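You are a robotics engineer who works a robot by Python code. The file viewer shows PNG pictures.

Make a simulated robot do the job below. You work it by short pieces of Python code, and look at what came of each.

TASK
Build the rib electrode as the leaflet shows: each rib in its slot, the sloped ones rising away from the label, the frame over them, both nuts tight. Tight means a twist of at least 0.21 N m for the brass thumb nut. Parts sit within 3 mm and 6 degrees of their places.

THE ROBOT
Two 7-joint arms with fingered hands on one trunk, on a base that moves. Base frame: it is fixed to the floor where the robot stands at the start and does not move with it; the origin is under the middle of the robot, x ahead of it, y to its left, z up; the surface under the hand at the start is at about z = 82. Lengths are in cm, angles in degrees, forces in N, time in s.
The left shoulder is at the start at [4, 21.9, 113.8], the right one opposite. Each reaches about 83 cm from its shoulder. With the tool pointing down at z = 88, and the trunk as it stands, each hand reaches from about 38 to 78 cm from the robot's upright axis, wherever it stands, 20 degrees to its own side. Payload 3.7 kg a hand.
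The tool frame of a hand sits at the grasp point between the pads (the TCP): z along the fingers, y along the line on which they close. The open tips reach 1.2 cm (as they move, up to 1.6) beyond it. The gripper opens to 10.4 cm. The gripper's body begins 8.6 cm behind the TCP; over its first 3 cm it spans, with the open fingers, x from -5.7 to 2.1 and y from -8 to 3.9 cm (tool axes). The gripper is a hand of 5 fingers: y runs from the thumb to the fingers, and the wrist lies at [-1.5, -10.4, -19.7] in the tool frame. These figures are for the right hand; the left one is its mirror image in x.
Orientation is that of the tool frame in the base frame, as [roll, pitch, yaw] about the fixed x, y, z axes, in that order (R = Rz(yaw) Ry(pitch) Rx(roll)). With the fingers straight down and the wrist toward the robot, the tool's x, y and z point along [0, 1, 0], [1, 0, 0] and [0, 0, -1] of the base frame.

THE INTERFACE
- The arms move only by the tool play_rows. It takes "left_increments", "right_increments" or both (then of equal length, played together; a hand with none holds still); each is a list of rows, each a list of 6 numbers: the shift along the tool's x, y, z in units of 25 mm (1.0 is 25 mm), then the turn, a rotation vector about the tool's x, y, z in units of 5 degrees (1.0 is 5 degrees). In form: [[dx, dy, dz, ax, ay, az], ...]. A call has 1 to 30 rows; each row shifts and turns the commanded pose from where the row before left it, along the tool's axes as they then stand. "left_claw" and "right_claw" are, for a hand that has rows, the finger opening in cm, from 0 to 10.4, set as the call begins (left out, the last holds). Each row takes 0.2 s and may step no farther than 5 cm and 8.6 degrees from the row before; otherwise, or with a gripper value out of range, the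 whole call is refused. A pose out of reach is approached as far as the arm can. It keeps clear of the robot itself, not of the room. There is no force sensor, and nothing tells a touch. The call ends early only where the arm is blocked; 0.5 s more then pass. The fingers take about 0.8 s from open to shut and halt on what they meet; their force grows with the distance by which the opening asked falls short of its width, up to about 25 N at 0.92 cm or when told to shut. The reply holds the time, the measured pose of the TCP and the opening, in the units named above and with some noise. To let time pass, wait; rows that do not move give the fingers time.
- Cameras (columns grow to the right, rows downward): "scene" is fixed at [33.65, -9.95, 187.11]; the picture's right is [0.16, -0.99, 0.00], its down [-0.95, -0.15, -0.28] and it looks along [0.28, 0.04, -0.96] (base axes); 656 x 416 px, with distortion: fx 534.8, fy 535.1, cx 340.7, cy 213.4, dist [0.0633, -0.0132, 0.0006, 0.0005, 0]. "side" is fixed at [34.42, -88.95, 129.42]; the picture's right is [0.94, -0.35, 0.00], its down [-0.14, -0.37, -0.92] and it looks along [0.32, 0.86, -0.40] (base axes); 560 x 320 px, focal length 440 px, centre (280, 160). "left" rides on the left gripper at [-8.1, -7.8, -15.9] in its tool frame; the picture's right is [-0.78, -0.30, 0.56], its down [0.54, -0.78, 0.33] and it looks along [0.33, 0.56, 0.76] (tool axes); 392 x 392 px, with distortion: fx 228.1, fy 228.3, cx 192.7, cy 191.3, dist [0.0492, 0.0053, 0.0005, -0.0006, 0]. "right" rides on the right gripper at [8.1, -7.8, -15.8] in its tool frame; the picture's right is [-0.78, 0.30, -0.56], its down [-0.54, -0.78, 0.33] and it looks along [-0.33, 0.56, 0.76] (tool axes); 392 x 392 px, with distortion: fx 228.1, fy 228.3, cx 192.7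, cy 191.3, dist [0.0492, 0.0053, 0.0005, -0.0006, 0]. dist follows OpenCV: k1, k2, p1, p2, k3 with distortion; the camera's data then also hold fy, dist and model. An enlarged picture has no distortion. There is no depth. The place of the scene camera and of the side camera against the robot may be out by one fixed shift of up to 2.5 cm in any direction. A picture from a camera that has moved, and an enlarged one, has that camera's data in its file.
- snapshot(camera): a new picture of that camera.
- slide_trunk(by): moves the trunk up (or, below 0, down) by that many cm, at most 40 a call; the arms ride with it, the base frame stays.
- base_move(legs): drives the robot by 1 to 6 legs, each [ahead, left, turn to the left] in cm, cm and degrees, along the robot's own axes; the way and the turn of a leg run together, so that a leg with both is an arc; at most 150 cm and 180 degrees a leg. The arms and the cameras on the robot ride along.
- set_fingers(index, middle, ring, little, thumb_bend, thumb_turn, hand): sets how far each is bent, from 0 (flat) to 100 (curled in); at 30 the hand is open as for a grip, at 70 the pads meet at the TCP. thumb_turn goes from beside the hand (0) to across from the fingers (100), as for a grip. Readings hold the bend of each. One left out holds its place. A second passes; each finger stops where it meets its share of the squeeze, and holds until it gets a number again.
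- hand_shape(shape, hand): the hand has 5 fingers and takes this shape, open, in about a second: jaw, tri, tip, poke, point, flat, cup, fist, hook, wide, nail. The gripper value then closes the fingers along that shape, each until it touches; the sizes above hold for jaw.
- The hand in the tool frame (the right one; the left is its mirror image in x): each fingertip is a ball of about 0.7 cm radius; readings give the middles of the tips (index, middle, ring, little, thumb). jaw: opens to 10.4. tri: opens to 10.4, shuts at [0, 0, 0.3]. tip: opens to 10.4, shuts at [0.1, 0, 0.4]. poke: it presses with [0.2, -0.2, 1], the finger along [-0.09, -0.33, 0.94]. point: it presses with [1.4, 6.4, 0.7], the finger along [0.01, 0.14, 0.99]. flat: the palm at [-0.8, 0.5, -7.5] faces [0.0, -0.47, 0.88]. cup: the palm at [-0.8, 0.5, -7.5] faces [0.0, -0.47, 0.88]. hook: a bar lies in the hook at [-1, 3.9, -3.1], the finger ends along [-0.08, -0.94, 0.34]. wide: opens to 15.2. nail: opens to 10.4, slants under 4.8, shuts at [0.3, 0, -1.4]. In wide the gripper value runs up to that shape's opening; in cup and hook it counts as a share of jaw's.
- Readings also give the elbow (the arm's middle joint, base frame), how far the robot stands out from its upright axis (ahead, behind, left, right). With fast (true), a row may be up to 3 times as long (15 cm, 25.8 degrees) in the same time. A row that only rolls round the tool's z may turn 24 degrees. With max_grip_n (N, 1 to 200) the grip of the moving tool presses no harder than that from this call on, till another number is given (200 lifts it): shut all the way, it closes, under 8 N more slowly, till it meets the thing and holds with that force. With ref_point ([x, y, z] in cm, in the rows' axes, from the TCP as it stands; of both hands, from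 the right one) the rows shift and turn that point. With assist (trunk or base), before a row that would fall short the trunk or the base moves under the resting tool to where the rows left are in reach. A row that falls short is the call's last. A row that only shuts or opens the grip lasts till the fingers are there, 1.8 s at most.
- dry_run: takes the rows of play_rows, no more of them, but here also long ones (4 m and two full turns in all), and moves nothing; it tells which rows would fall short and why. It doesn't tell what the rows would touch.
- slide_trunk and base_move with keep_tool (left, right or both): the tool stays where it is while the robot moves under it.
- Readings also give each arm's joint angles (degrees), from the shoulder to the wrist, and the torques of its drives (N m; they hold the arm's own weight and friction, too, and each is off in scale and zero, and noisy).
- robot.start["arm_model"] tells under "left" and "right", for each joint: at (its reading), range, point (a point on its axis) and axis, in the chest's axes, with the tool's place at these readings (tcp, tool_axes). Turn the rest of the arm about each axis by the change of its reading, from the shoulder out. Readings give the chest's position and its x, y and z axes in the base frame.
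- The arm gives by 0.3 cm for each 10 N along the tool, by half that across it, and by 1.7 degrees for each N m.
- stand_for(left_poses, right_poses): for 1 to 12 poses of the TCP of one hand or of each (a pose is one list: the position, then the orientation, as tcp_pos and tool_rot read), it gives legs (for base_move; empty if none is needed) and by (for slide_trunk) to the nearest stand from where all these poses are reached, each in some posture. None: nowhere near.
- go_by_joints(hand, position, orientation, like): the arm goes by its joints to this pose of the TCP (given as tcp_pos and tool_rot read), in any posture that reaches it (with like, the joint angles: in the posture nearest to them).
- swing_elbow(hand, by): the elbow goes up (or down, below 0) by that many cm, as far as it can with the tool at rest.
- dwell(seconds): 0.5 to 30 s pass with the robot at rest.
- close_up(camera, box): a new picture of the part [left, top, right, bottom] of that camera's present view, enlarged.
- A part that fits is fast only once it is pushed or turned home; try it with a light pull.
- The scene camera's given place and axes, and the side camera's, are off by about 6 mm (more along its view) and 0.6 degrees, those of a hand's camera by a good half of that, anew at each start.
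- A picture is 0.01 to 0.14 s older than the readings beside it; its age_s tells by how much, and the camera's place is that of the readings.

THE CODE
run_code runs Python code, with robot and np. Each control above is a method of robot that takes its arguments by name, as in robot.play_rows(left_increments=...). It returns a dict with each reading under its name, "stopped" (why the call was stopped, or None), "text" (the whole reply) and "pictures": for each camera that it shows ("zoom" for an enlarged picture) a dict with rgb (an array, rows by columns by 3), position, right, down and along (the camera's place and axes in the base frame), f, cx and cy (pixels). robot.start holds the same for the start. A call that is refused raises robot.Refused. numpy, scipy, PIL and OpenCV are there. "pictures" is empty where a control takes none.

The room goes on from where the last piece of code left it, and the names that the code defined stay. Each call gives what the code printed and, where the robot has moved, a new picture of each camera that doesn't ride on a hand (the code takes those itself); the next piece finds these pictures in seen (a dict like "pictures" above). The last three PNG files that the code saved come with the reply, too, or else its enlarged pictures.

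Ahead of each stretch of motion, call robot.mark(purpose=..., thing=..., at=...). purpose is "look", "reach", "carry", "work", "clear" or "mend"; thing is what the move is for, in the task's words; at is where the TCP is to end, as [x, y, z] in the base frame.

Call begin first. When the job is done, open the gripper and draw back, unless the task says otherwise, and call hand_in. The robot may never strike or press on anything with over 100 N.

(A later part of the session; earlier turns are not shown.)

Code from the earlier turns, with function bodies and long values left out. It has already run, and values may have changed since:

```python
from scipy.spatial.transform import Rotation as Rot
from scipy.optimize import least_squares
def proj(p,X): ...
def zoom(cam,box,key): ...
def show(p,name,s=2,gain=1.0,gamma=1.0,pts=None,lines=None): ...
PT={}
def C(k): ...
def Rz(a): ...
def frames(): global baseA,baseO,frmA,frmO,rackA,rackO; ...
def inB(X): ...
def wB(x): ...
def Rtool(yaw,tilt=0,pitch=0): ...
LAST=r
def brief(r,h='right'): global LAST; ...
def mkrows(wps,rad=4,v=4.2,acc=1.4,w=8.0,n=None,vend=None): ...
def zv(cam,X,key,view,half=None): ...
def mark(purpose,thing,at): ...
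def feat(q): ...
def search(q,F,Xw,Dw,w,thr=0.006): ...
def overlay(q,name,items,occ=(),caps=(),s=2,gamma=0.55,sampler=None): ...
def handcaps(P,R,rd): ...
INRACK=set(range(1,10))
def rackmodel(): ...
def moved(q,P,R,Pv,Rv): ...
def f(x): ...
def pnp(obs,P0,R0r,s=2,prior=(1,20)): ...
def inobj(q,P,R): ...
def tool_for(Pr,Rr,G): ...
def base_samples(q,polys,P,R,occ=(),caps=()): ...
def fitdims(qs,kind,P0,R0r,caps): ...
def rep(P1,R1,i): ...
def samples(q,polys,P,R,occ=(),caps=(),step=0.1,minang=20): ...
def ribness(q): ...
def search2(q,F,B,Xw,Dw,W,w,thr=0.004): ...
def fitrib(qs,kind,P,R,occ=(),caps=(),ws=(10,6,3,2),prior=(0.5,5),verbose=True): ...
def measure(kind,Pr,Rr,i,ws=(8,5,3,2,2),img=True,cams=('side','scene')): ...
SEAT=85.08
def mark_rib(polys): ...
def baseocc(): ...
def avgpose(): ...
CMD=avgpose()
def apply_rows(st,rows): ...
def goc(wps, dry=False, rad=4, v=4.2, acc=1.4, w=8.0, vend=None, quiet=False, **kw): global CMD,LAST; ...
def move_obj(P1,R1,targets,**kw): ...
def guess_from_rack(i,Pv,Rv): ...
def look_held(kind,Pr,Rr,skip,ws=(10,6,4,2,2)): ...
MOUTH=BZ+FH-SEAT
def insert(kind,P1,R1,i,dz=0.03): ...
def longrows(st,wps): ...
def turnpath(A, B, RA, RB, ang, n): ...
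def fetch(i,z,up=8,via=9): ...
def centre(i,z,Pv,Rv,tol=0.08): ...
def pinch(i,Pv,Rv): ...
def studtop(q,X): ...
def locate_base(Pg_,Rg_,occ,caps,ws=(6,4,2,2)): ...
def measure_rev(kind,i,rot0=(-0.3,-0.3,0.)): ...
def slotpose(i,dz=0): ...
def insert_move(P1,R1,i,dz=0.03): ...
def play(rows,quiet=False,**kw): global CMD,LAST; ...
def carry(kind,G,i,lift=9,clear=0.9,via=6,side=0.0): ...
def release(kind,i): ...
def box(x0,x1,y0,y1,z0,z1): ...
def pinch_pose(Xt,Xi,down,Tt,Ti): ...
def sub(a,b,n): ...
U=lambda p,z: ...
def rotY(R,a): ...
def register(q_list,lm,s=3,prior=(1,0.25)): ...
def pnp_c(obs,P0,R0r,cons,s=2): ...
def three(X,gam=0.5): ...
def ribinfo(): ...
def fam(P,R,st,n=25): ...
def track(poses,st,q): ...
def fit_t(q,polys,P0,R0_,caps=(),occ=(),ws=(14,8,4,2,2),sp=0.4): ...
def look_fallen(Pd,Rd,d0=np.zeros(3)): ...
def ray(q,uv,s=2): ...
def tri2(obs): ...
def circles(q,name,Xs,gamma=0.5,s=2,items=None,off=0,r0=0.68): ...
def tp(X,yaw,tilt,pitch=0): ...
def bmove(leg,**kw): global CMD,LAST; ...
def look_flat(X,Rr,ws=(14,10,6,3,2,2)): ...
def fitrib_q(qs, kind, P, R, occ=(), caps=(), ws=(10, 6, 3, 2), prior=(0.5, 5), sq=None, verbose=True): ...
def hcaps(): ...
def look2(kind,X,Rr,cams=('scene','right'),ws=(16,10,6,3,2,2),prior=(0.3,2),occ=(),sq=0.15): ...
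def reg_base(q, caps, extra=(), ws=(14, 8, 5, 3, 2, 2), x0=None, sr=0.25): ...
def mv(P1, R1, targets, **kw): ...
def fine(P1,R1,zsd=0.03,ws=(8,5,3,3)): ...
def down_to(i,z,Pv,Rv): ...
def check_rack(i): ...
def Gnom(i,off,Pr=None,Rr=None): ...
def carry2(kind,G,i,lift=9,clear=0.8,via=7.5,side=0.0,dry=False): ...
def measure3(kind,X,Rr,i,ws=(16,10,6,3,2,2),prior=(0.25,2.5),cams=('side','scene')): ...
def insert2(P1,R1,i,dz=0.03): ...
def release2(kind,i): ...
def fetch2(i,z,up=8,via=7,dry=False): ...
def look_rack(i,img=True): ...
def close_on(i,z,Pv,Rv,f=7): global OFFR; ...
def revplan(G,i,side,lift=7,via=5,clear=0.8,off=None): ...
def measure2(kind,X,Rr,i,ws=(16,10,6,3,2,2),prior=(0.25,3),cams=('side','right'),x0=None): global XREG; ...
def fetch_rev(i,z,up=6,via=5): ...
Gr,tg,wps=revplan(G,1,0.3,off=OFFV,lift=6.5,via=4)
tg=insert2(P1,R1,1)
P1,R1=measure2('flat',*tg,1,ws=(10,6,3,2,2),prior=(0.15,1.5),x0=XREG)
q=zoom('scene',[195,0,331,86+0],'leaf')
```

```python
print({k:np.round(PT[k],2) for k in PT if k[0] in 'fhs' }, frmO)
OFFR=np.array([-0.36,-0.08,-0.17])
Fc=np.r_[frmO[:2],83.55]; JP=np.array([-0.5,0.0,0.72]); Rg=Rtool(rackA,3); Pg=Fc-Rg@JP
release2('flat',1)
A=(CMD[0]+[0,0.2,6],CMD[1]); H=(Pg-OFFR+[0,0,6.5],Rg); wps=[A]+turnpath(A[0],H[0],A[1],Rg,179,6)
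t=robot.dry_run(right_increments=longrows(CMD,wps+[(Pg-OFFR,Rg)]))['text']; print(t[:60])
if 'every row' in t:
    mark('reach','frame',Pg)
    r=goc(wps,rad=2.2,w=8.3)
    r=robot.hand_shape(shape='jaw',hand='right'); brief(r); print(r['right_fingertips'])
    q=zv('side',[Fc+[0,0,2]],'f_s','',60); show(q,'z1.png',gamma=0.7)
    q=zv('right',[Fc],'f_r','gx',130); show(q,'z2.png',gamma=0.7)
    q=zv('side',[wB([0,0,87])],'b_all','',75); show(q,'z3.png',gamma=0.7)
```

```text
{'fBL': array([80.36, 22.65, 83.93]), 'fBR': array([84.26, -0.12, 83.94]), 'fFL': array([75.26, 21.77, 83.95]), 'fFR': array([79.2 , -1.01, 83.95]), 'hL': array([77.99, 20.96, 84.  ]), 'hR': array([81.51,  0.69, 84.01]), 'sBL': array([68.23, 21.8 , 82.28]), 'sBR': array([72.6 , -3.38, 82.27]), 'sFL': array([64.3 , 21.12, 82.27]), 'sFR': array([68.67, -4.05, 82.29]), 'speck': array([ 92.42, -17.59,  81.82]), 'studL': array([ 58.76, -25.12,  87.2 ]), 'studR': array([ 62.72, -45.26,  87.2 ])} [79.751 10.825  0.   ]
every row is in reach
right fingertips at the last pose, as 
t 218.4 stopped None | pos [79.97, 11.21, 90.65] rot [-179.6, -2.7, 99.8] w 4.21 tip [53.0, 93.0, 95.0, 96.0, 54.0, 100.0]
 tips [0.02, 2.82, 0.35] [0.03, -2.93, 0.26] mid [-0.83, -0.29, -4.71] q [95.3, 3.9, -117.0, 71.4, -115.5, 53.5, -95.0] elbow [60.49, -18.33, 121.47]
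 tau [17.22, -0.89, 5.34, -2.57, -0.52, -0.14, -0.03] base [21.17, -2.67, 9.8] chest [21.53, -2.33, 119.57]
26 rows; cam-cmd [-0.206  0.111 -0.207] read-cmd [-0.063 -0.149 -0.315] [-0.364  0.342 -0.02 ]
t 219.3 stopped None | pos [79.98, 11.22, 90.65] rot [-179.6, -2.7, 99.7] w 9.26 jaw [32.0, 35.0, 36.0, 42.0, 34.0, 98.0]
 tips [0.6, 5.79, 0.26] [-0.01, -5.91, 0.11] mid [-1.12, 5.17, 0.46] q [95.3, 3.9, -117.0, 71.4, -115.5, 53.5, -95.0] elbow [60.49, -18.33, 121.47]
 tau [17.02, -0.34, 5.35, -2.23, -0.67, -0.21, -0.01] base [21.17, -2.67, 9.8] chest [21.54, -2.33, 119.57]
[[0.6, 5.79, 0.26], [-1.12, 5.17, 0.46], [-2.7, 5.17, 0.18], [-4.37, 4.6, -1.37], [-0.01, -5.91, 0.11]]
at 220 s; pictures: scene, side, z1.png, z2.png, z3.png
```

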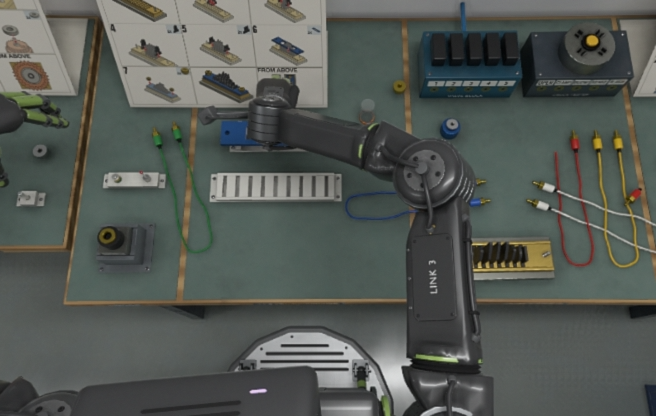

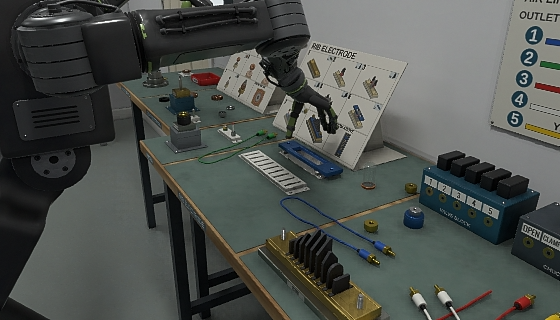

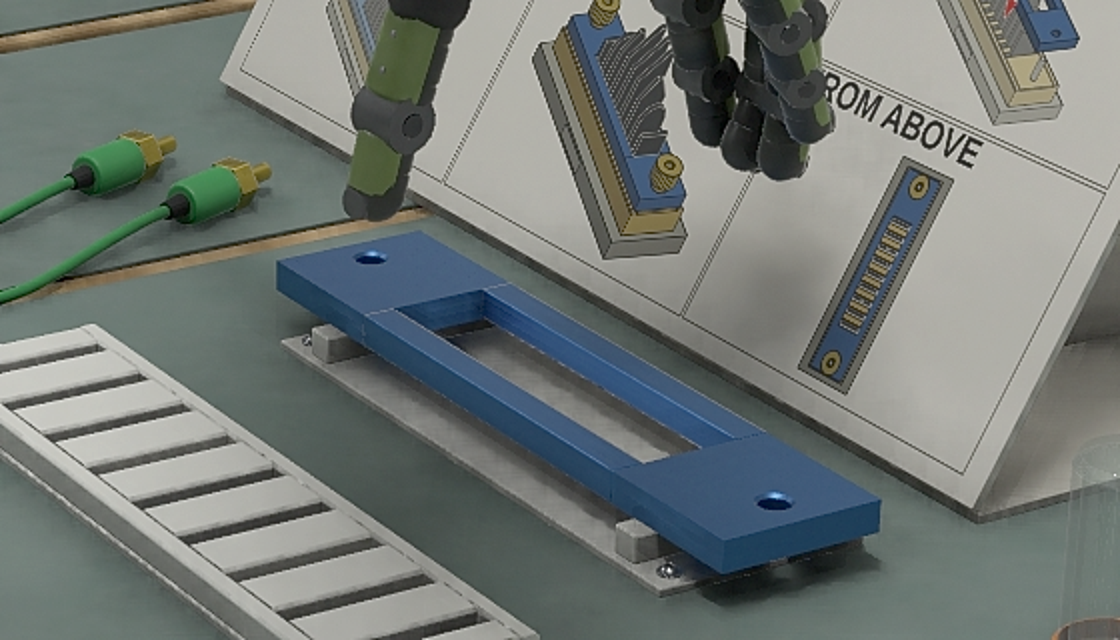

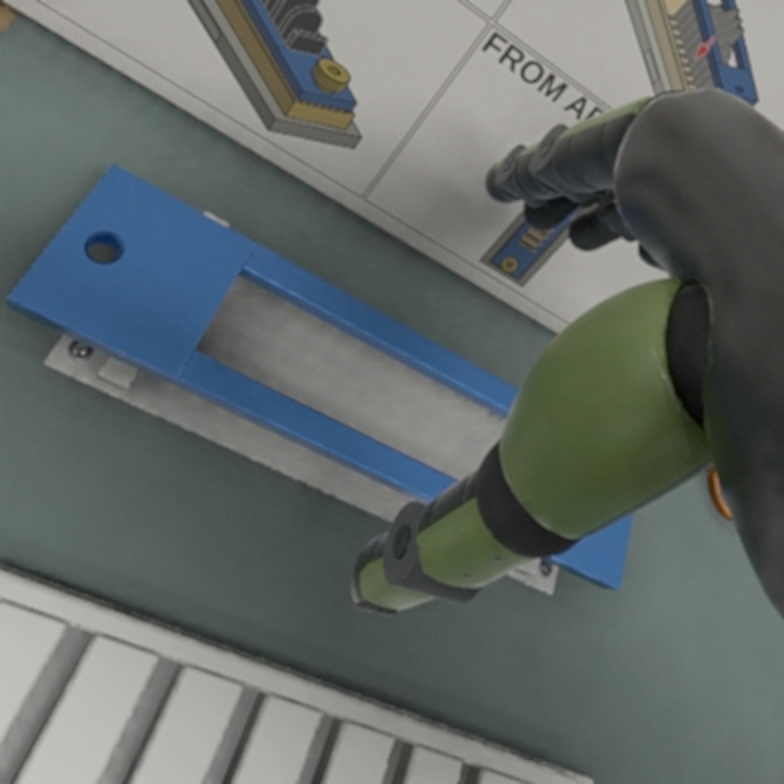

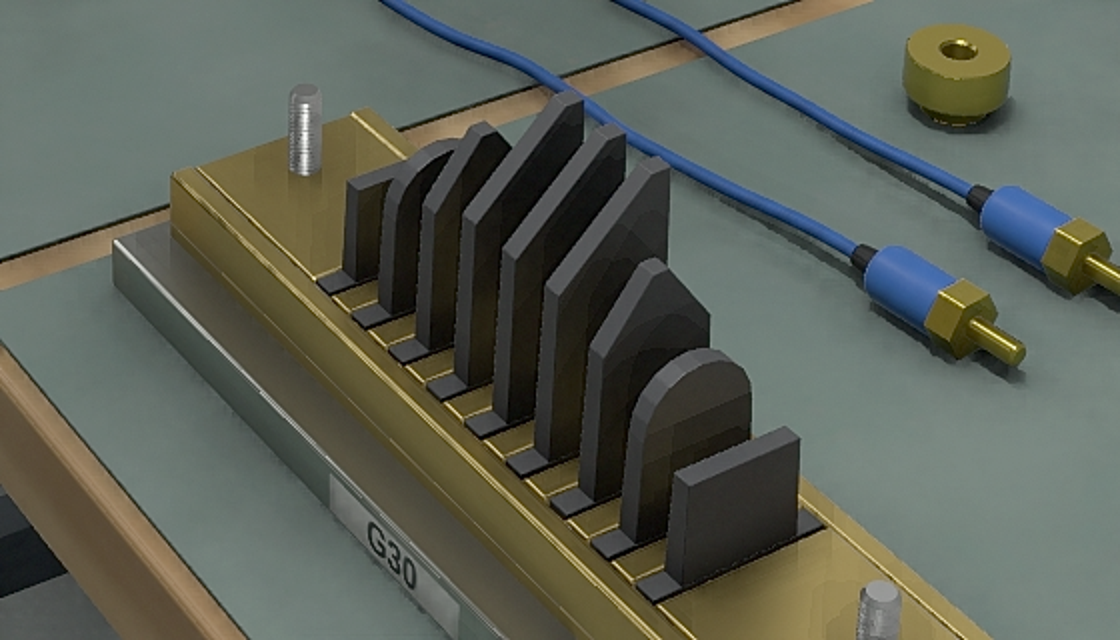

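```python
qc,qs=C('f_c'),C('f_s')
def fres(x):
    P=x[:3]; R=Rz(x[3]); L,W,l,w,h,T=x[4:]
    o=[(qc,(143,313),(W,L,0)),(qc,(1175,312),(W,-L,0)),(qc,(128,525),(-W,L,0)),(qc,(1176,523),(-W,-L,0)),(qc,(371,351),(w,l,0)),(qc,(945,350),(w,-l,0)),(qc,(364,483),(-w,l,0)),(qc,(944,482),(-w,-l,0)),(qc,(192,417),(0,h,0)),(qc,(1117,416),(0,-h,0)),(qc,(1175,541),(-W,-L,-T)),
       (qs,(277,262),(-W,L,0)),(qs,(418,231),(W,L,0)),(qs,(723,540),(-W,-L,0)),(qs,(881,501),(W,-L,0)),(qs,(722,573),(-W,-L,-T)),(qs,(879,532),(W,-L,-T)),(qs,(277,290),(-W,L,-T)),(qs,(370,258),(0,h,0)),(qs,(775,500),(0,-h,0))]
    return np.concatenate([proj(q,P+R@np.array(X))[0]*2-uv for q,uv,X in o])
s=least_squares(fres,np.r_[frmO[:2],84,9.84,11.56,2.57,6.43,1.57,10.29,0.9]); print(s.x,s.fun.round(1))
FL_,FWd,Fl,Fw,Fh,FT_=s.x[4:]; Fpose=(s.x[:3]-[0,0,FT_],Rz(s.x[3]))   # origin: middle of the underside
def frame():
    return [box(-FWd,FWd,Fl,FL_,0,FT_),box(-FWd,FWd,-FL_,-Fl,0,FT_),box(Fw,FWd,-Fl,Fl,0,FT_),box(-FWd,-Fw,-Fl,Fl,0,FT_)]
overlay(qs,'z1.png',[(frame(),)+Fpose],gamma=0.7)
q=zv('side',[np.r_[PT['studR'][:2],86.2]],'t1','',47); show(q,'z2.png',gamma=0.7); print(q['f']*2/((PT['studR']-q['position'])@q['along']))
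q=zv('side',[PT['hR']],'t2','',47); show(q,'z3.png',gamma=0.6); print(q['f']*2/((PT['hR']-q['position'])@q['along']))
```

```text
[79.754 10.812 83.974  9.84  11.553  2.571  6.414  1.604 10.28   0.961] [-0.7 -0.3 -0.2 -0.8  0.8 -0.5 -1.1 -0.4 -0.7  0.8 -0.   0.9 -0.2  0.9 -0.9  0.8  0.9  0.8  0.7  0.3  0.3 -0.7 -0.1 -2.1  1.8 -1.   1.   0.6  0.  -1.5  0.3
  0.9 -0.2  0.2 -0.2 -0.8  0.6 -0.1 -0.6  2.3]
84.18572333468195
47.97872053714417
at 223 s; pictures: z1.png, z2.png, z3.png
```

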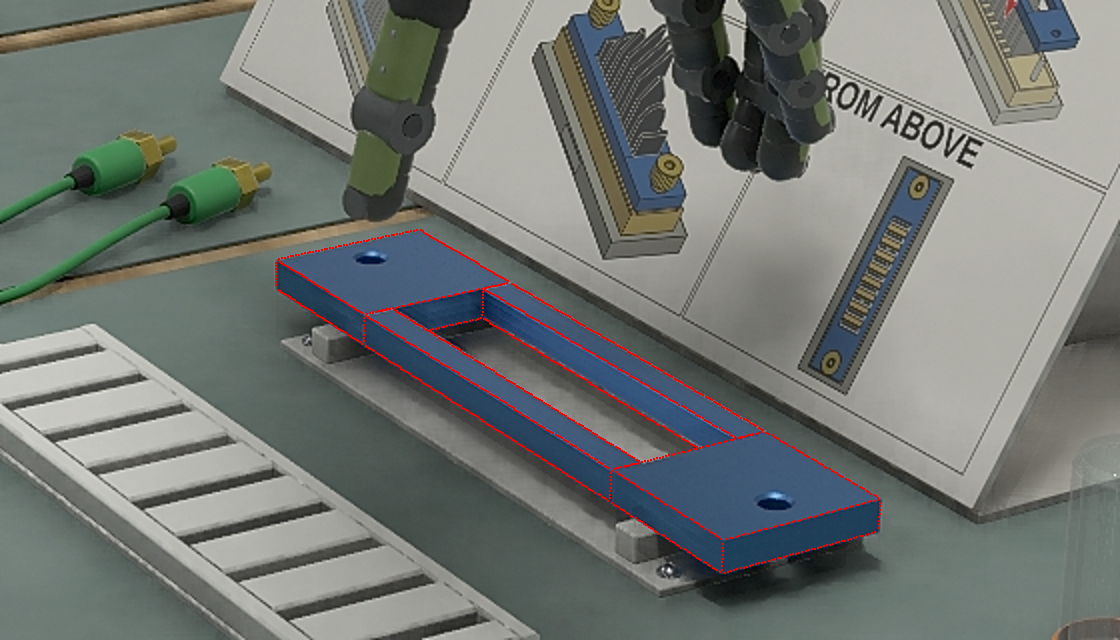

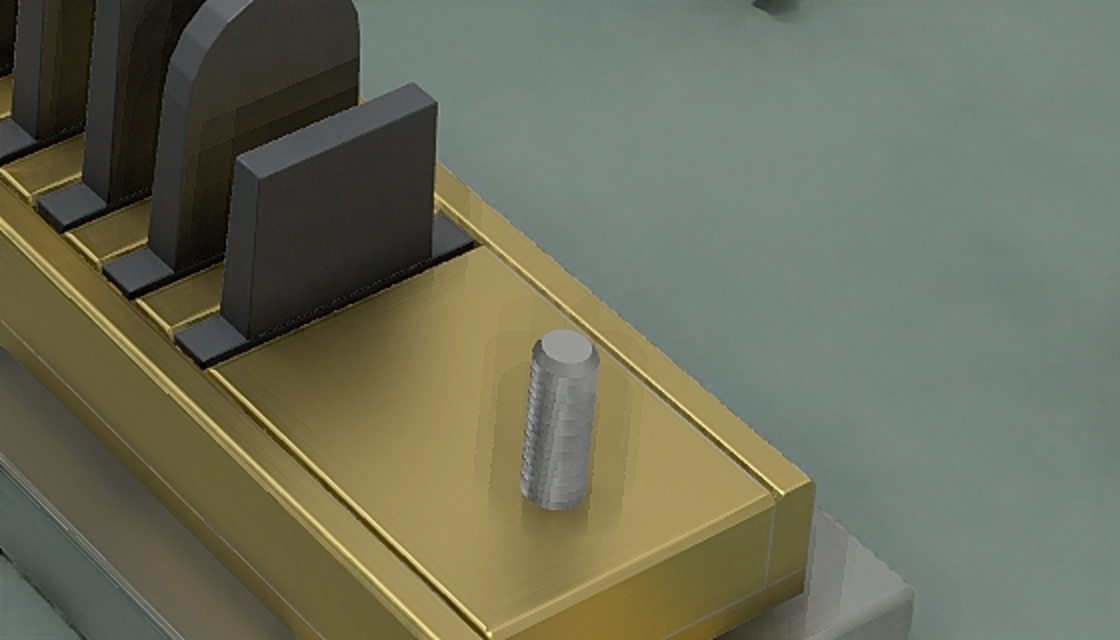

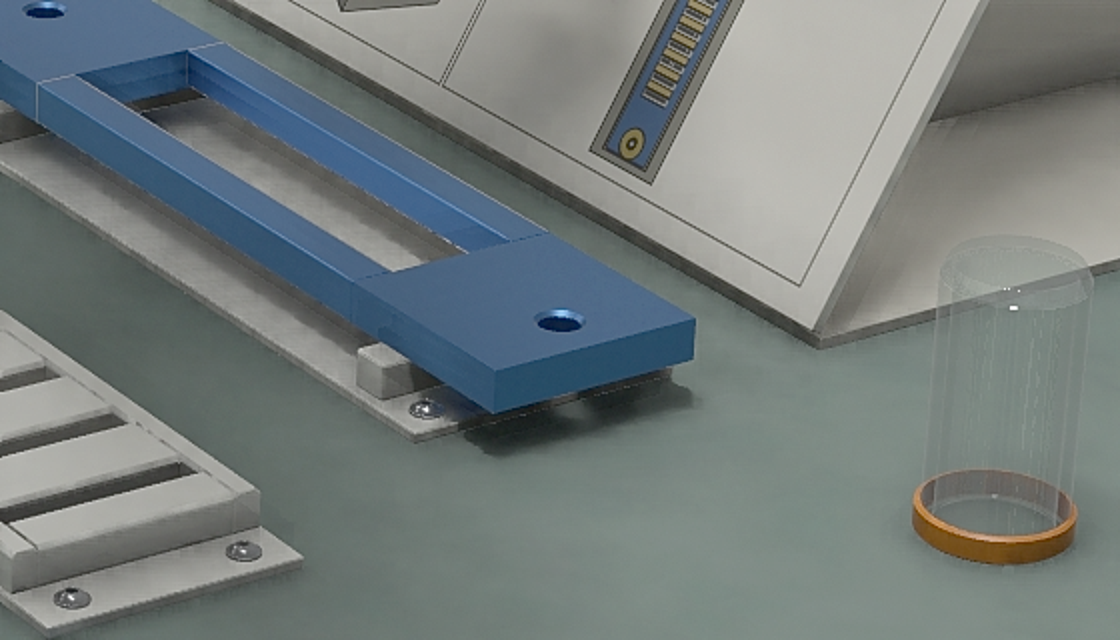

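```python
def look_frame(Fp,off,name='z1.png'):
    P,R,caps,big=hcaps(); d0=P-(CMD[0]+off); q=zv('right',[Fp[0]+Fp[1]@[0,2,0.5]],'f_r','gx',125)
    Pf=fit_t(q,frame(),Fp[0]+d0,Fp[1],caps=caps+[(P+R@[0.5,-4.5,-6],P+R@[-1,-4,-9],3.2)],ws=(10,6,4,2,2),sp=0.2)
    overlay(q,name,[(frame(),Pf,Fp[1])],caps=caps,gamma=0.7); Pv=P-Pf+Fp[0]; print('vis-cmd',Pv-CMD[0],'cam-cmd',P-CMD[0]); return Pv,R
Pv,Rv=look_frame(Fpose,np.array([-0.2,-0.1,-0.17]))
off=Pv-CMD[0]; off[2]=np.clip(off[2],-0.3,-0.05)
Fc=Fpose[0]+[0,0,FT_/2+0.03]; Pg=Fc-Rg@JP
r=goc([(Pg-off+[0,0,3],Rg),(Pg-off,Rg)],rad=1.5,v=1.6,acc=0.8,vend=0.5,right_claw=6.8); print(r['right_fingertips'])
Pv,Rv=look_frame(Fpose,off); t=np.array(LAST['right_fingertips']); B=[Pv+Rv@(t[k]+[0.03,0.03,0.42]) for k in (0,1,2,4)]
for X in B: print('ball',Fpose[1].T@(X-Fc))
q=zv('side',[Fc+[0,0,1]],'t1','',40); circles(q,'z2.png',B,items=[(frame(),)+Fpose],gamma=0.6)
```

```text
fit_t [0.027 0.006 0.076] med 0.35
vis-cmd [-0.227 -0.106 -0.246] cam-cmd [-0.198  0.113 -0.205]
t 228.0 stopped None | pos [79.59, 11.1, 84.23] rot [-179.6, -2.7, 99.7] w 6.71 jaw [44.0, 43.0, 44.0, 45.0, 45.0, 99.0]
 tips [0.72, 4.17, 0.42] [0.01, -4.22, 0.29] mid [-1.11, 4.19, 0.38] q [86.6, 2.3, -118.0, 66.5, -123.4, 50.4, -91.8] elbow [60.12, -17.55, 117.25]
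 tau [17.09, -0.62, 5.01, -1.75, -0.57, -0.13, -0.02] base [21.17, -2.67, 9.8] chest [21.61, -2.32, 119.97]
7 rows; cam-cmd [-0.488 -0.129 -0.402] read-cmd [-0.312 -0.272 -0.285] [-0.363  0.343 -0.12 ]
[[0.72, 4.17, 0.42], [-1.11, 4.19, 0.38], [-2.59, 4.18, -0.01], [-4.23, 4.17, -1.24], [0.01, -4.22, 0.29]]
fit_t [ 0.211  0.134 -0.014] med 0.35
vis-cmd [-0.437 -0.239 -0.232] cam-cmd [-0.488 -0.129 -0.402]
ball [ 3.966  1.141 -0.074]
ball [ 3.979 -0.689 -0.124]
ball [ 3.966 -2.186  0.193]
ball [-4.425  0.456  0.084]
z2.png [695. 312.] 35
z2.png [750. 346.] 35
z2.png [796. 357.] 36
z2.png [349. 402.] 36
at 228 s; pictures: scene, side, z1.png, z2.png
```

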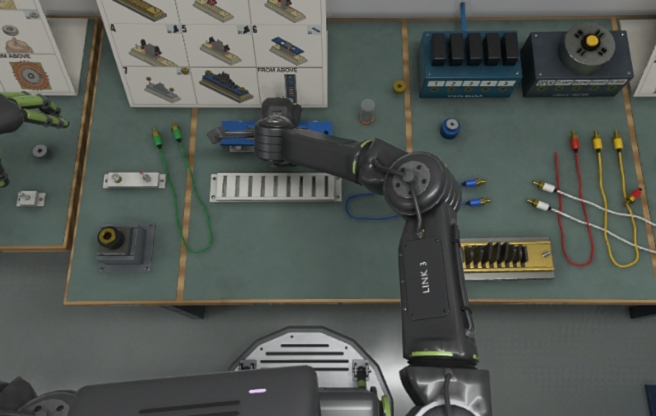

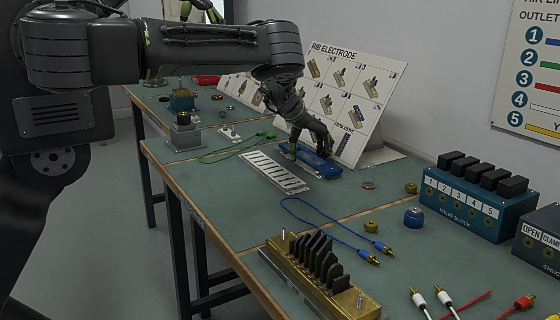

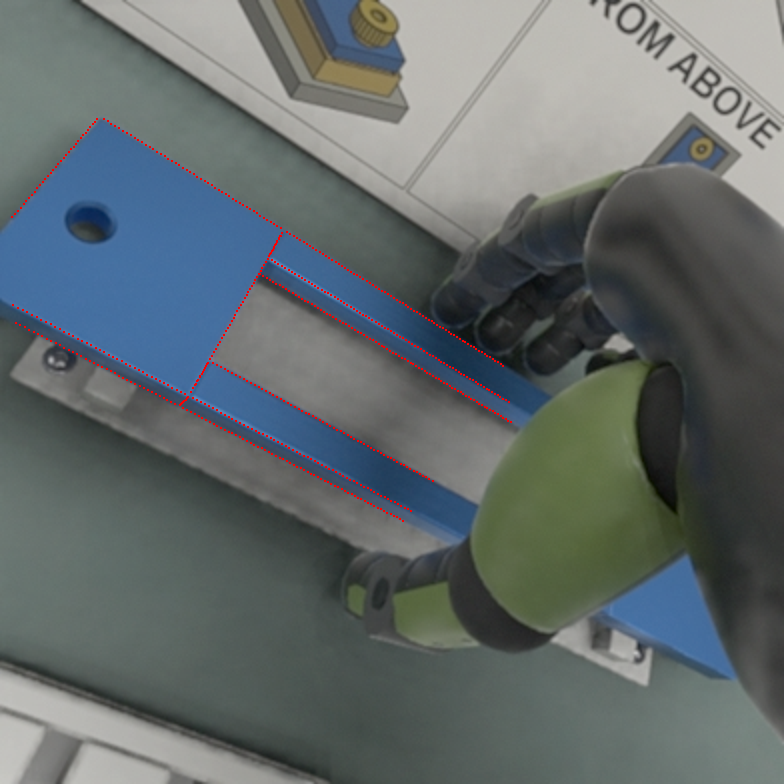

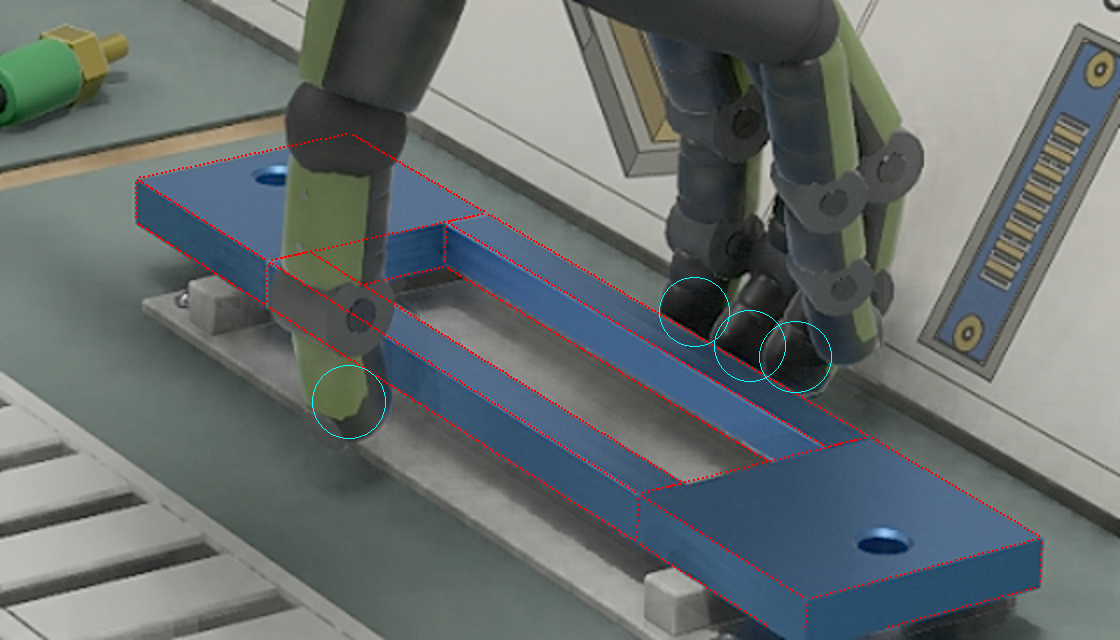

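```python
play(mkrows([CMD,(CMD[0]+Rz(rackA)@[0.18,0,0.12],CMD[1])],n=1),quiet=True)
r=play([[0]*6]*2,right_claw=4.2,max_grip_n=16); print(r['right_fingertips'])
def fit_frame(qs,P0,R0_,caps,occ=(),ws=(10,6,3,2,2),prior=(0.25,1.0),sq=0.15):
    polys=frame(); Fs=[feat(q) for q in qs]; sp=np.r_[np.broadcast_to(prior[0],3),np.broadcast_to(prior[1],3)]; x=np.zeros(9); hs=[q.get('cam')=='right' for q in qs]
    def ps(x): return P0+R0_@x[:3],R0_@Rot.from_rotvec(np.radians(x[3:6])).as_matrix()
    for w in ws:
        P,R=ps(x); M=[]
        for q,F,h in zip(qs,Fs,hs):
            X,D,W=samples(q,polys,P+h*x[6:],R,occ,caps)
            if len(X)==0: continue
            seam=(np.abs(np.abs(X[:,1])-Fl)<0.01)&(np.abs(X[:,0])>Fw+0.02); X,D,W=X[~seam],D[~seam],W[~seam]
            m,n,ok,g=search(q,F,X@R.T+P+h*x[6:],D@R.T,w); M.append((q,X[ok],m[ok],n[ok],W[ok]*np.minimum(1,g[ok]/0.02)**0.5,h))
        fs=max(0.5,w/4)
        def raw(x):
            P,R=ps(x); return np.concatenate([((proj(q,X@R.T+P+h*x[6:])-m)*n).sum(1)*W for q,X,m,n,W,h in M if len(X)])
        s=least_squares(lambda x:(lambda r:np.r_[0.35*np.sign(r)*fs*np.sqrt(np.log1p((r/fs)**2)),x[:6]/sp,x[6:]/sq])(raw(x)),x); x=s.x
    r=raw(x); print('fit n',[len(m[1]) for m in M],'med',np.median(np.abs(r)).round(2),'inl',(np.abs(r)<0.8).mean().round(2),'d',x,'sd',np.sqrt(np.diag(np.linalg.inv(s.jac.T@s.jac)))[:6])
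    return ps(x)+(x[6:],)
P,R,caps,big=hcaps(); caps=handcaps(P,R,LAST)+[(P+R@[0.5,-4.5,-6],P+R@[-1,-4,-9],3.2)]
q=zv('side',[Fc],'t1','',50); qr=zv('right',[Fpose[0]+Fpose[1]@[0,2,0.5]],'f_r','gx',125); qr['cam']='right'
P1,R1,dh=fit_frame([q,qr],*Fpose,caps); print(P1-Fpose[0],Rot.from_matrix(Fpose[1].T@R1).as_rotvec(degrees=True),'vis-cmd',P-dh-CMD[0])
overlay(q,'z1.png',[(frame(),P1,R1)],caps=caps,gamma=0.6); overlay(qr,'z2.png',[(frame(),P1+dh,R1)],caps=caps,gamma=0.6)
GF=(CMD[1].T@(P1-(P-dh)),CMD[1].T@R1); print(GF)
```

```text
t 230.6 stopped None | pos [79.69, 11.25, 84.28] rot [-179.6, -2.7, 99.7] w 4.66 jaw [51.0, 51.0, 52.0, 56.0, 55.0, 100.0]
 tips [0.64, 3.2, 0.46] [0.01, -3.0, 0.3] mid [-1.12, 3.19, 0.37] q [86.6, 2.2, -118.0, 66.2, -123.1, 50.3, -92.2] elbow [59.99, -17.39, 116.98]
 tau [17.66, -0.69, 5.22, -2.2, -0.66, -0.16, -0.07] base [21.17, -2.67, 9.8] chest [21.62, -2.32, 119.97]
[[0.64, 3.2, 0.46], [-1.12, 3.19, 0.37], [-2.8, 3.16, 0.03], [-4.26, 2.79, -1.27], [0.01, -3.0, 0.3]]
fit n [1012, 542] med 0.28 inl 0.96 d [-0.041  0.05  -0.071  0.092 -0.507 -1.186 -0.076 -0.018 -0.107] sd [0.072 0.102 0.054 0.112 0.232 0.144]
[-0.049  0.042 -0.071] [ 0.092 -0.507 -1.186] vis-cmd [-0.461 -0.084 -0.322]
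(array([-0.544,  0.006,  1.344]), array([[-0.02 ,  0.999,  0.051],
       [ 1.   ,  0.021, -0.009],
       [-0.01 ,  0.051, -0.999]]))
at 231 s; pictures: scene, side, z1.png, z2.png
```

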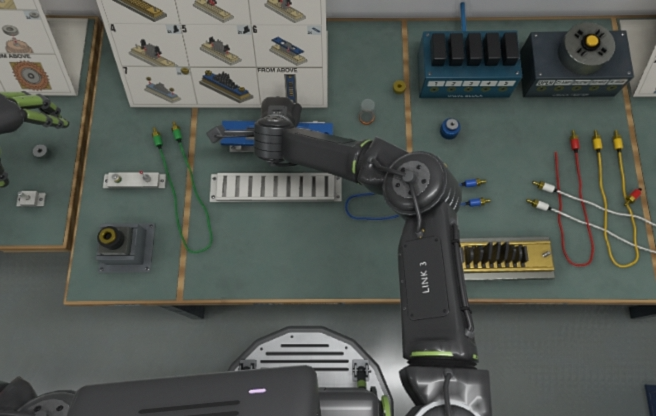

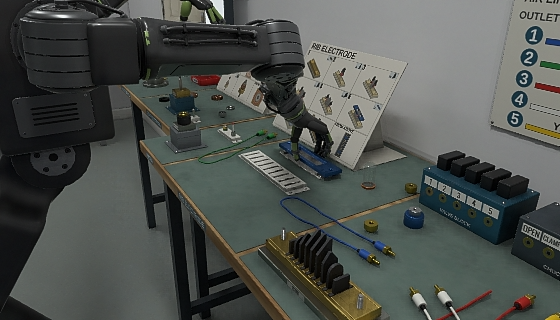

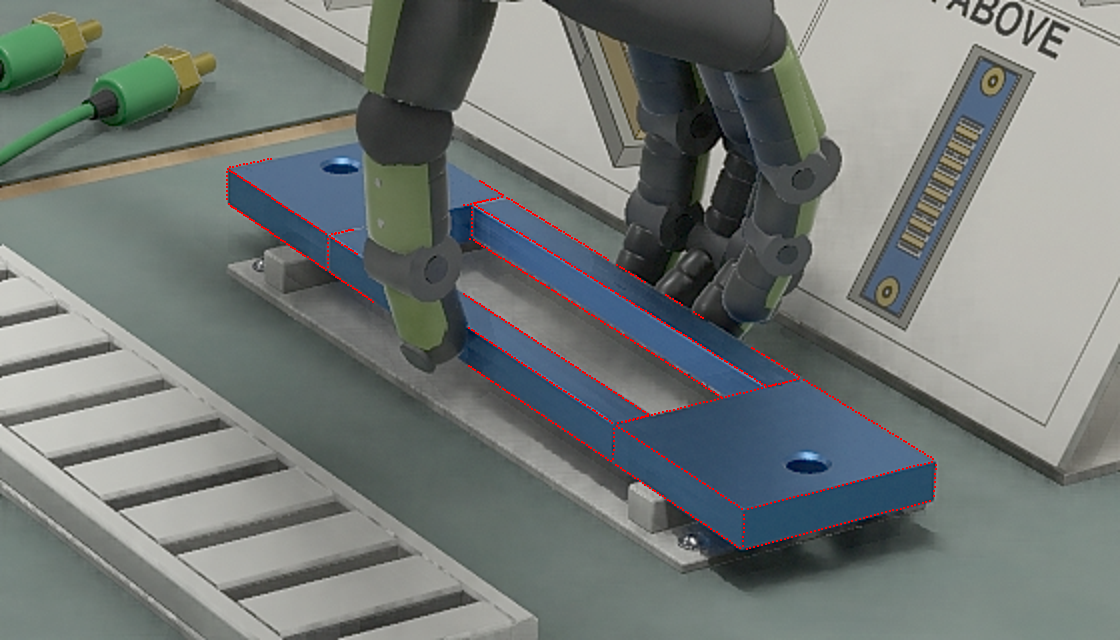

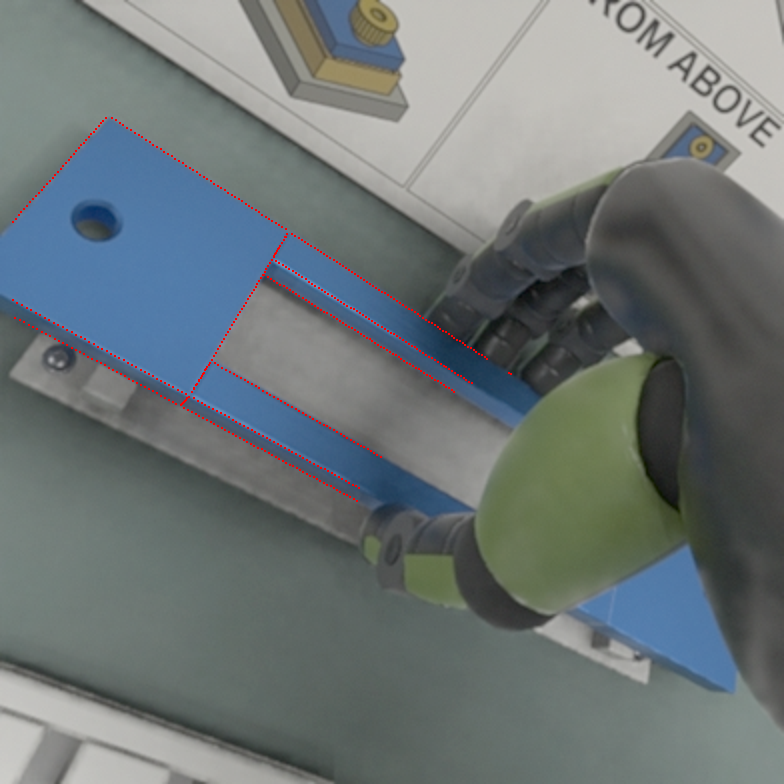

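```python
mark('carry','frame',tool_for(wB([0,0,SEAT]),Rz(baseA),GF)[0])
r=goc([(CMD[0]+[0,0,1.5],CMD[1])],v=0.7,acc=0.4); print(r['right_fingertips'])
P,R,caps,big=hcaps(); caps=handcaps(P,R,LAST)+[(P+R@[0.5,-4.5,-6],P+R@[-1,-4,-9],3.2)]
q=zv('side',[Fc+[0,0,1.5]],'t1','',50); qr=zv('right',[Fpose[0]+Fpose[1]@[0,2,2]],'f_r','gx',125); qr['cam']='right'
P2,R2,dh=fit_frame([q,qr],P1+[0,0,1.45],R1,caps,ws=(14,10,6,3,2,2)); print(P2-Fpose[0],Rot.from_matrix(Fpose[1].T@R2).as_rotvec(degrees=True),'vis-cmd',P-dh-CMD[0])
overlay(q,'z1.png',[(frame(),P2,R2)],caps=caps,gamma=0.6); overlay(qr,'z2.png',[(frame(),P2+dh,R2)],caps=caps,gamma=0.6)
GF=(CMD[1].T@(P2-(P-dh)),CMD[1].T@R2); print(GF)
```

```text
t 231.9 stopped None | pos [79.74, 11.06, 85.87] rot [-179.6, -2.7, 99.7] w 4.66 jaw [51.0, 51.0, 51.0, 56.0, 55.0, 100.0]
 tips [0.57, 3.04, 0.4] [0.01, -3.0, 0.3] mid [-1.12, 3.19, 0.37] q [88.4, 3.0, -117.2, 67.9, -122.0, 51.4, -92.8] elbow [60.0, -17.76, 118.42]
 tau [17.72, -1.12, 5.96, -2.44, -0.64, -0.2, -0.08] base [21.17, -2.67, 9.8] chest [21.64, -2.33, 119.97]
4 rows; cam-cmd [-0.303 -0.149 -0.259] read-cmd [-0.339 -0.343 -0.265] [-0.363  0.343 -0.12 ]
[[0.57, 3.04, 0.4], [-1.12, 3.19, 0.37], [-2.72, 3.18, 0.04], [-4.26, 2.79, -1.27], [0.01, -3.0, 0.3]]
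fit n [1032, 536] med 0.23 inl 0.92 d [ 0.128 -0.074  0.074  0.455 -0.076  0.701  0.045 -0.025  0.032] sd [0.069 0.103 0.052 0.1   0.205 0.131]
[ 0.088 -0.012  1.454] [ 0.544 -0.589 -0.484] vis-cmd [-0.348 -0.124 -0.291]
(array([-0.563,  0.027,  1.35 ]), array([[-0.008,  0.999,  0.043],
       [ 1.   ,  0.008, -0.01 ],
       [-0.011,  0.043, -0.999]]))
at 232 s; pictures: scene, side, z1.png, z2.png
```

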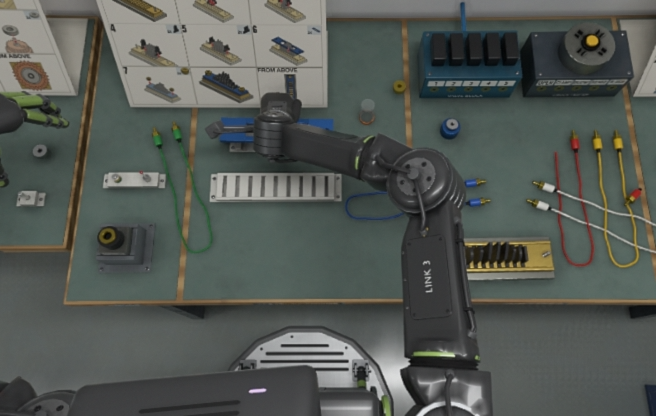

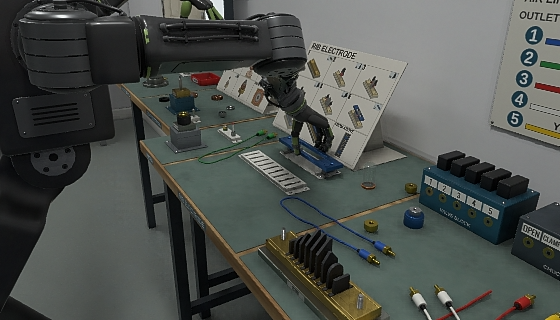

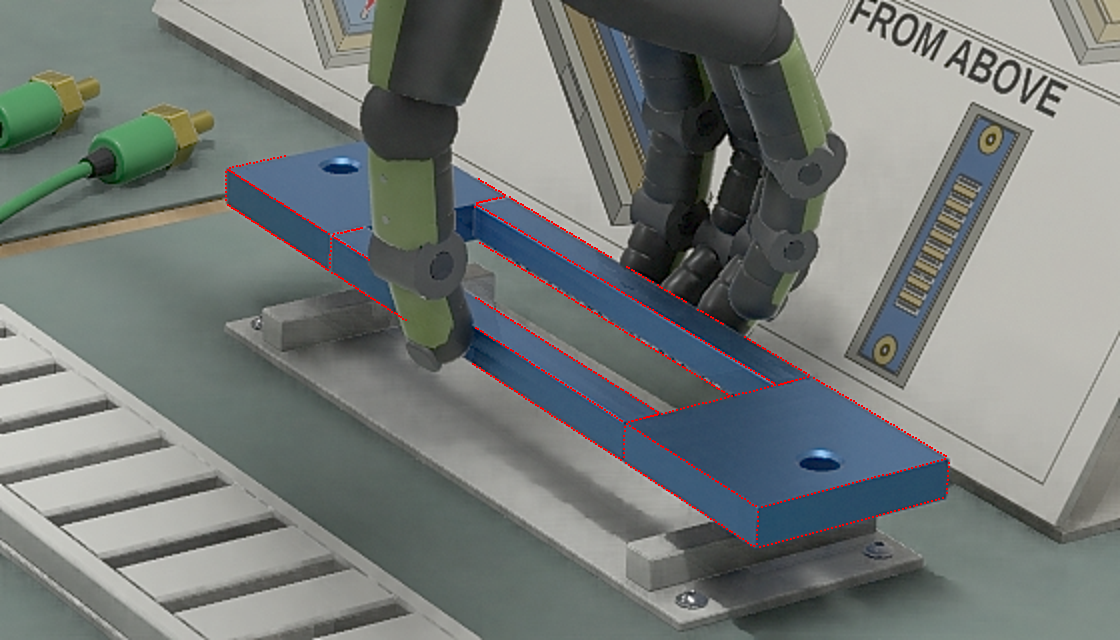

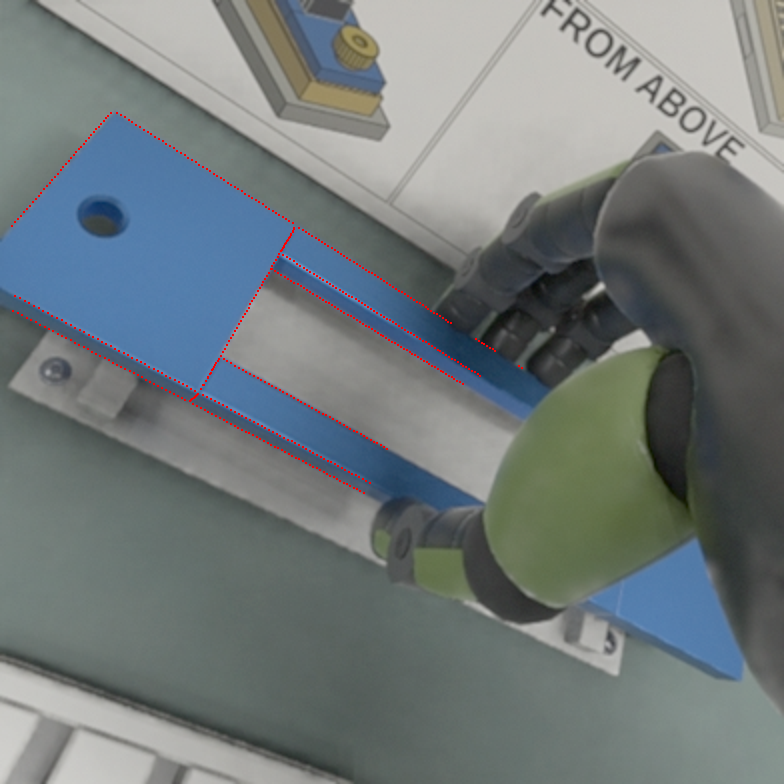

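```python
OFF2=np.array([-0.62,-0.05,-0.1])
def fpose(z,v=0,u=0): return wB([v,u,z]),Rz(baseA)
tg=fpose(92.4); Pt,Rt=tool_for(*tg,GF); Pt=Pt-OFF2
wps=[(CMD[0]+[-1,-1,8.3],CMD[1]),(Pt+[0,0,1.2],Rt),(Pt,Rt)]
t=robot.dry_run(right_increments=longrows(CMD,wps+[(Pt-[0,0,7.3],Rt)]))['text']; print(t[:200])
def frep(P1,R1):
    a=Rot.from_matrix(Rz(baseA).T@R1).as_rotvec(degrees=True)
    print('frame (v,u,z)',inB(P1),'rot',a,'| holes vs studs',inB(P1+R1@[0,Fh,0])-inB(np.array(PT['studL'])),inB(P1+R1@[0,-Fh,0])-inB(np.array(PT['studR'])))
def measureF(X,Rr,ws=(14,10,6,3,2,2),prior=(0.25,1.0)):
    P,R,caps,big=hcaps(); e=np.array(LAST['right_elbow']); W=P+R@[-1.5,-10.4,-19.7]
    caps=handcaps(P,R,LAST)+[(P+R@[0.5,-4.5,-6],P+R@[-1,-4,-9],2.8),(P+R@[-1.7,1,-8],P+R@[-2,-8,-16],4.3),(P+R@[8.6,-8.6,-17],P+R@[1,-9,-17],1.9),(W,e,5.5)]
    qs=[zv('side',[X],'b_side','bx',80),zv('scene',[X],'b_scene','bx',82)]
    P1,R1,_=fit_frame(qs,X,Rr,caps,occ=baseocc(),ws=ws,prior=prior); frep(P1,R1)
    for n,q in enumerate(qs): overlay(q,'z%d.png'%(n+1),[(frame(),P1,R1)],caps=caps,occ=baseocc(),gamma=0.65)
    return P1,R1
if 'every row' in t:
    r=goc(wps,rad=[3,1],v=3.6,acc=0.8,vend=0.6)
    P1,R1=measureF(*tg)
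```

```text
every row is in reach
right fingertips at the last pose, as now bent (base frame): [[63.8, -33.6, 86.2], [64.3, -35.2, 86.1], [64.6, -36.8, 86.5], [64.5, -38.5, 87.6], [58.0, -35.4, 86.4]]
t 237.1 stopped None | pos [61.03, -34.78, 94.09] rot [-179.4, -2.2, 101.5] w 4.61 jaw [51.0, 51.0, 51.0, 56.0, 55.0, 100.0]
 tips [0.57, 3.04, 0.4] [0.01, -3.0, 0.3] mid [-1.12, 3.19, 0.37] q [108.7, 108.0, -117.4, 133.6, -117.1, 53.8, -148.0] elbow [26.67, -54.98, 115.92]
 tau [3.0, -4.77, 6.18, 0.54, -0.39, -0.98, 0.0] base [21.17, -2.67, 9.8] chest [21.27, -2.48, 119.15]
21 rows; cam-cmd [-0.392 -0.044  0.338] read-cmd [-0.218 -0.13   0.217] [-0.255 -0.043 -0.077]
fit n [1010, 549] med 0.28 inl 0.82 d [ 0.018 -0.136  0.534  0.305 -0.385 -0.838  0.     0.     0.   ] sd [0.014 0.022 0.017 0.125 0.251 0.1  ]
frame (v,u,z) [ 0.018 -0.136 92.934] rot [ 0.305 -0.385 -0.838] | holes vs studs [ 0.168 -0.12   5.787] [-0.132 -0.153  5.682]
at 237 s; pictures: scene, side, z1.png, z2.png
```

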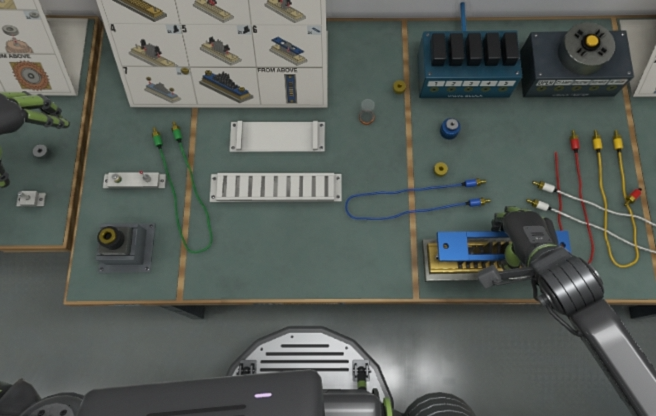

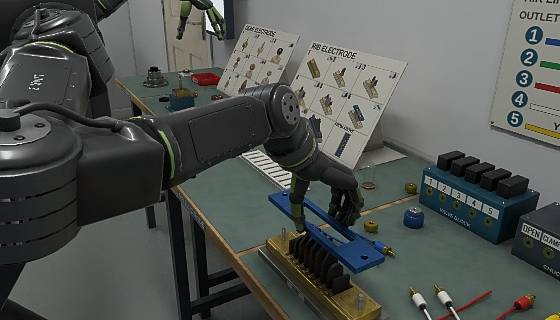

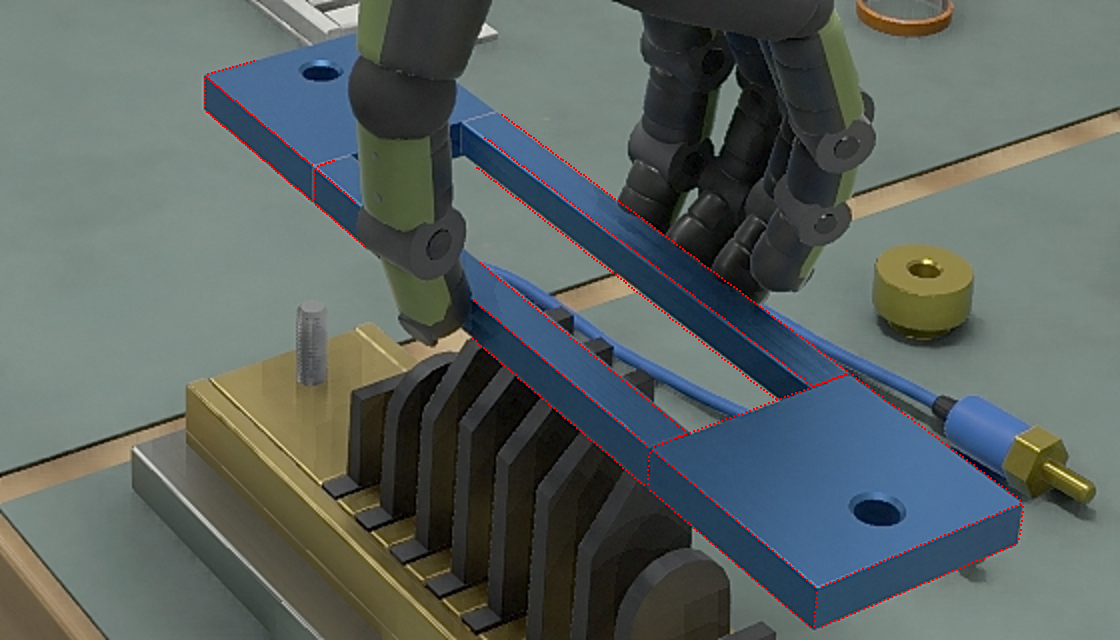

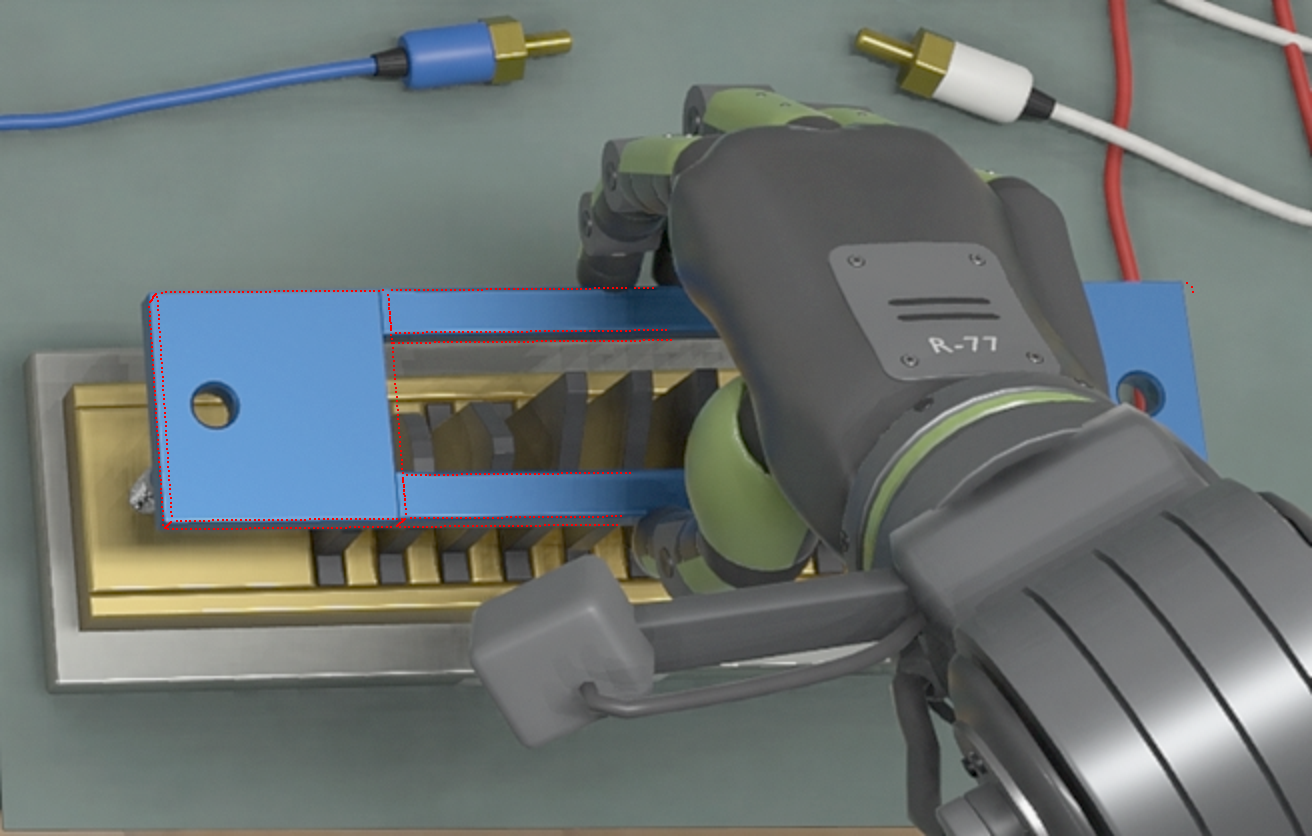

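```python
qs_,qc_=C('b_side'),C('b_scene')
obs=[(qc_,(215,405),(0,Fh,FT_)),(qc_,(1140,394),(0,-Fh,FT_)),(qc_,(1184,282),(FWd,-FL_,FT_)),(qs_,(321,70),(0,Fh,FT_)),(qs_,(878,509),(0,-Fh,FT_)),(qs_,(817,588),(-FWd,-FL_,FT_)),(qs_,(1022,505),(FWd,-FL_,FT_)),(qs_,(205,76),(-FWd,FL_,FT_))]
Pp,Rp=pnp(obs,P1,R1,s=2,prior=(1,2)); frep(Pp,Rp)
P1,R1=measureF(Pp,Rp,ws=(3,2,2),prior=(0.1,0.5))
```

```text
pnp res [ 0.3 -0.4  0.7  0.  -0.6 -0.5 -0.   0.8 -0.4  0.5 -0.1  0.1  0.  -0.5 -0.3 -0.4]
frame (v,u,z) [ 0.086  0.001 92.837] rot [ 0.431  0.036 -0.743] | holes vs studs [0.219 0.018 5.712] [-0.047 -0.016  5.563]
fit n [983, 624] med 0.26 inl 0.85 d [ 0.001  0.036 -0.     0.205 -0.225  0.268  0.     0.     0.   ] sd [0.012 0.016 0.015 0.121 0.223 0.094]
frame (v,u,z) [ 0.087  0.037 92.836] rot [ 0.635 -0.191 -0.476] | holes vs studs [0.173 0.054 5.749] [0.002 0.02  5.526]
at 237 s; pictures: z1.png, z2.png
```

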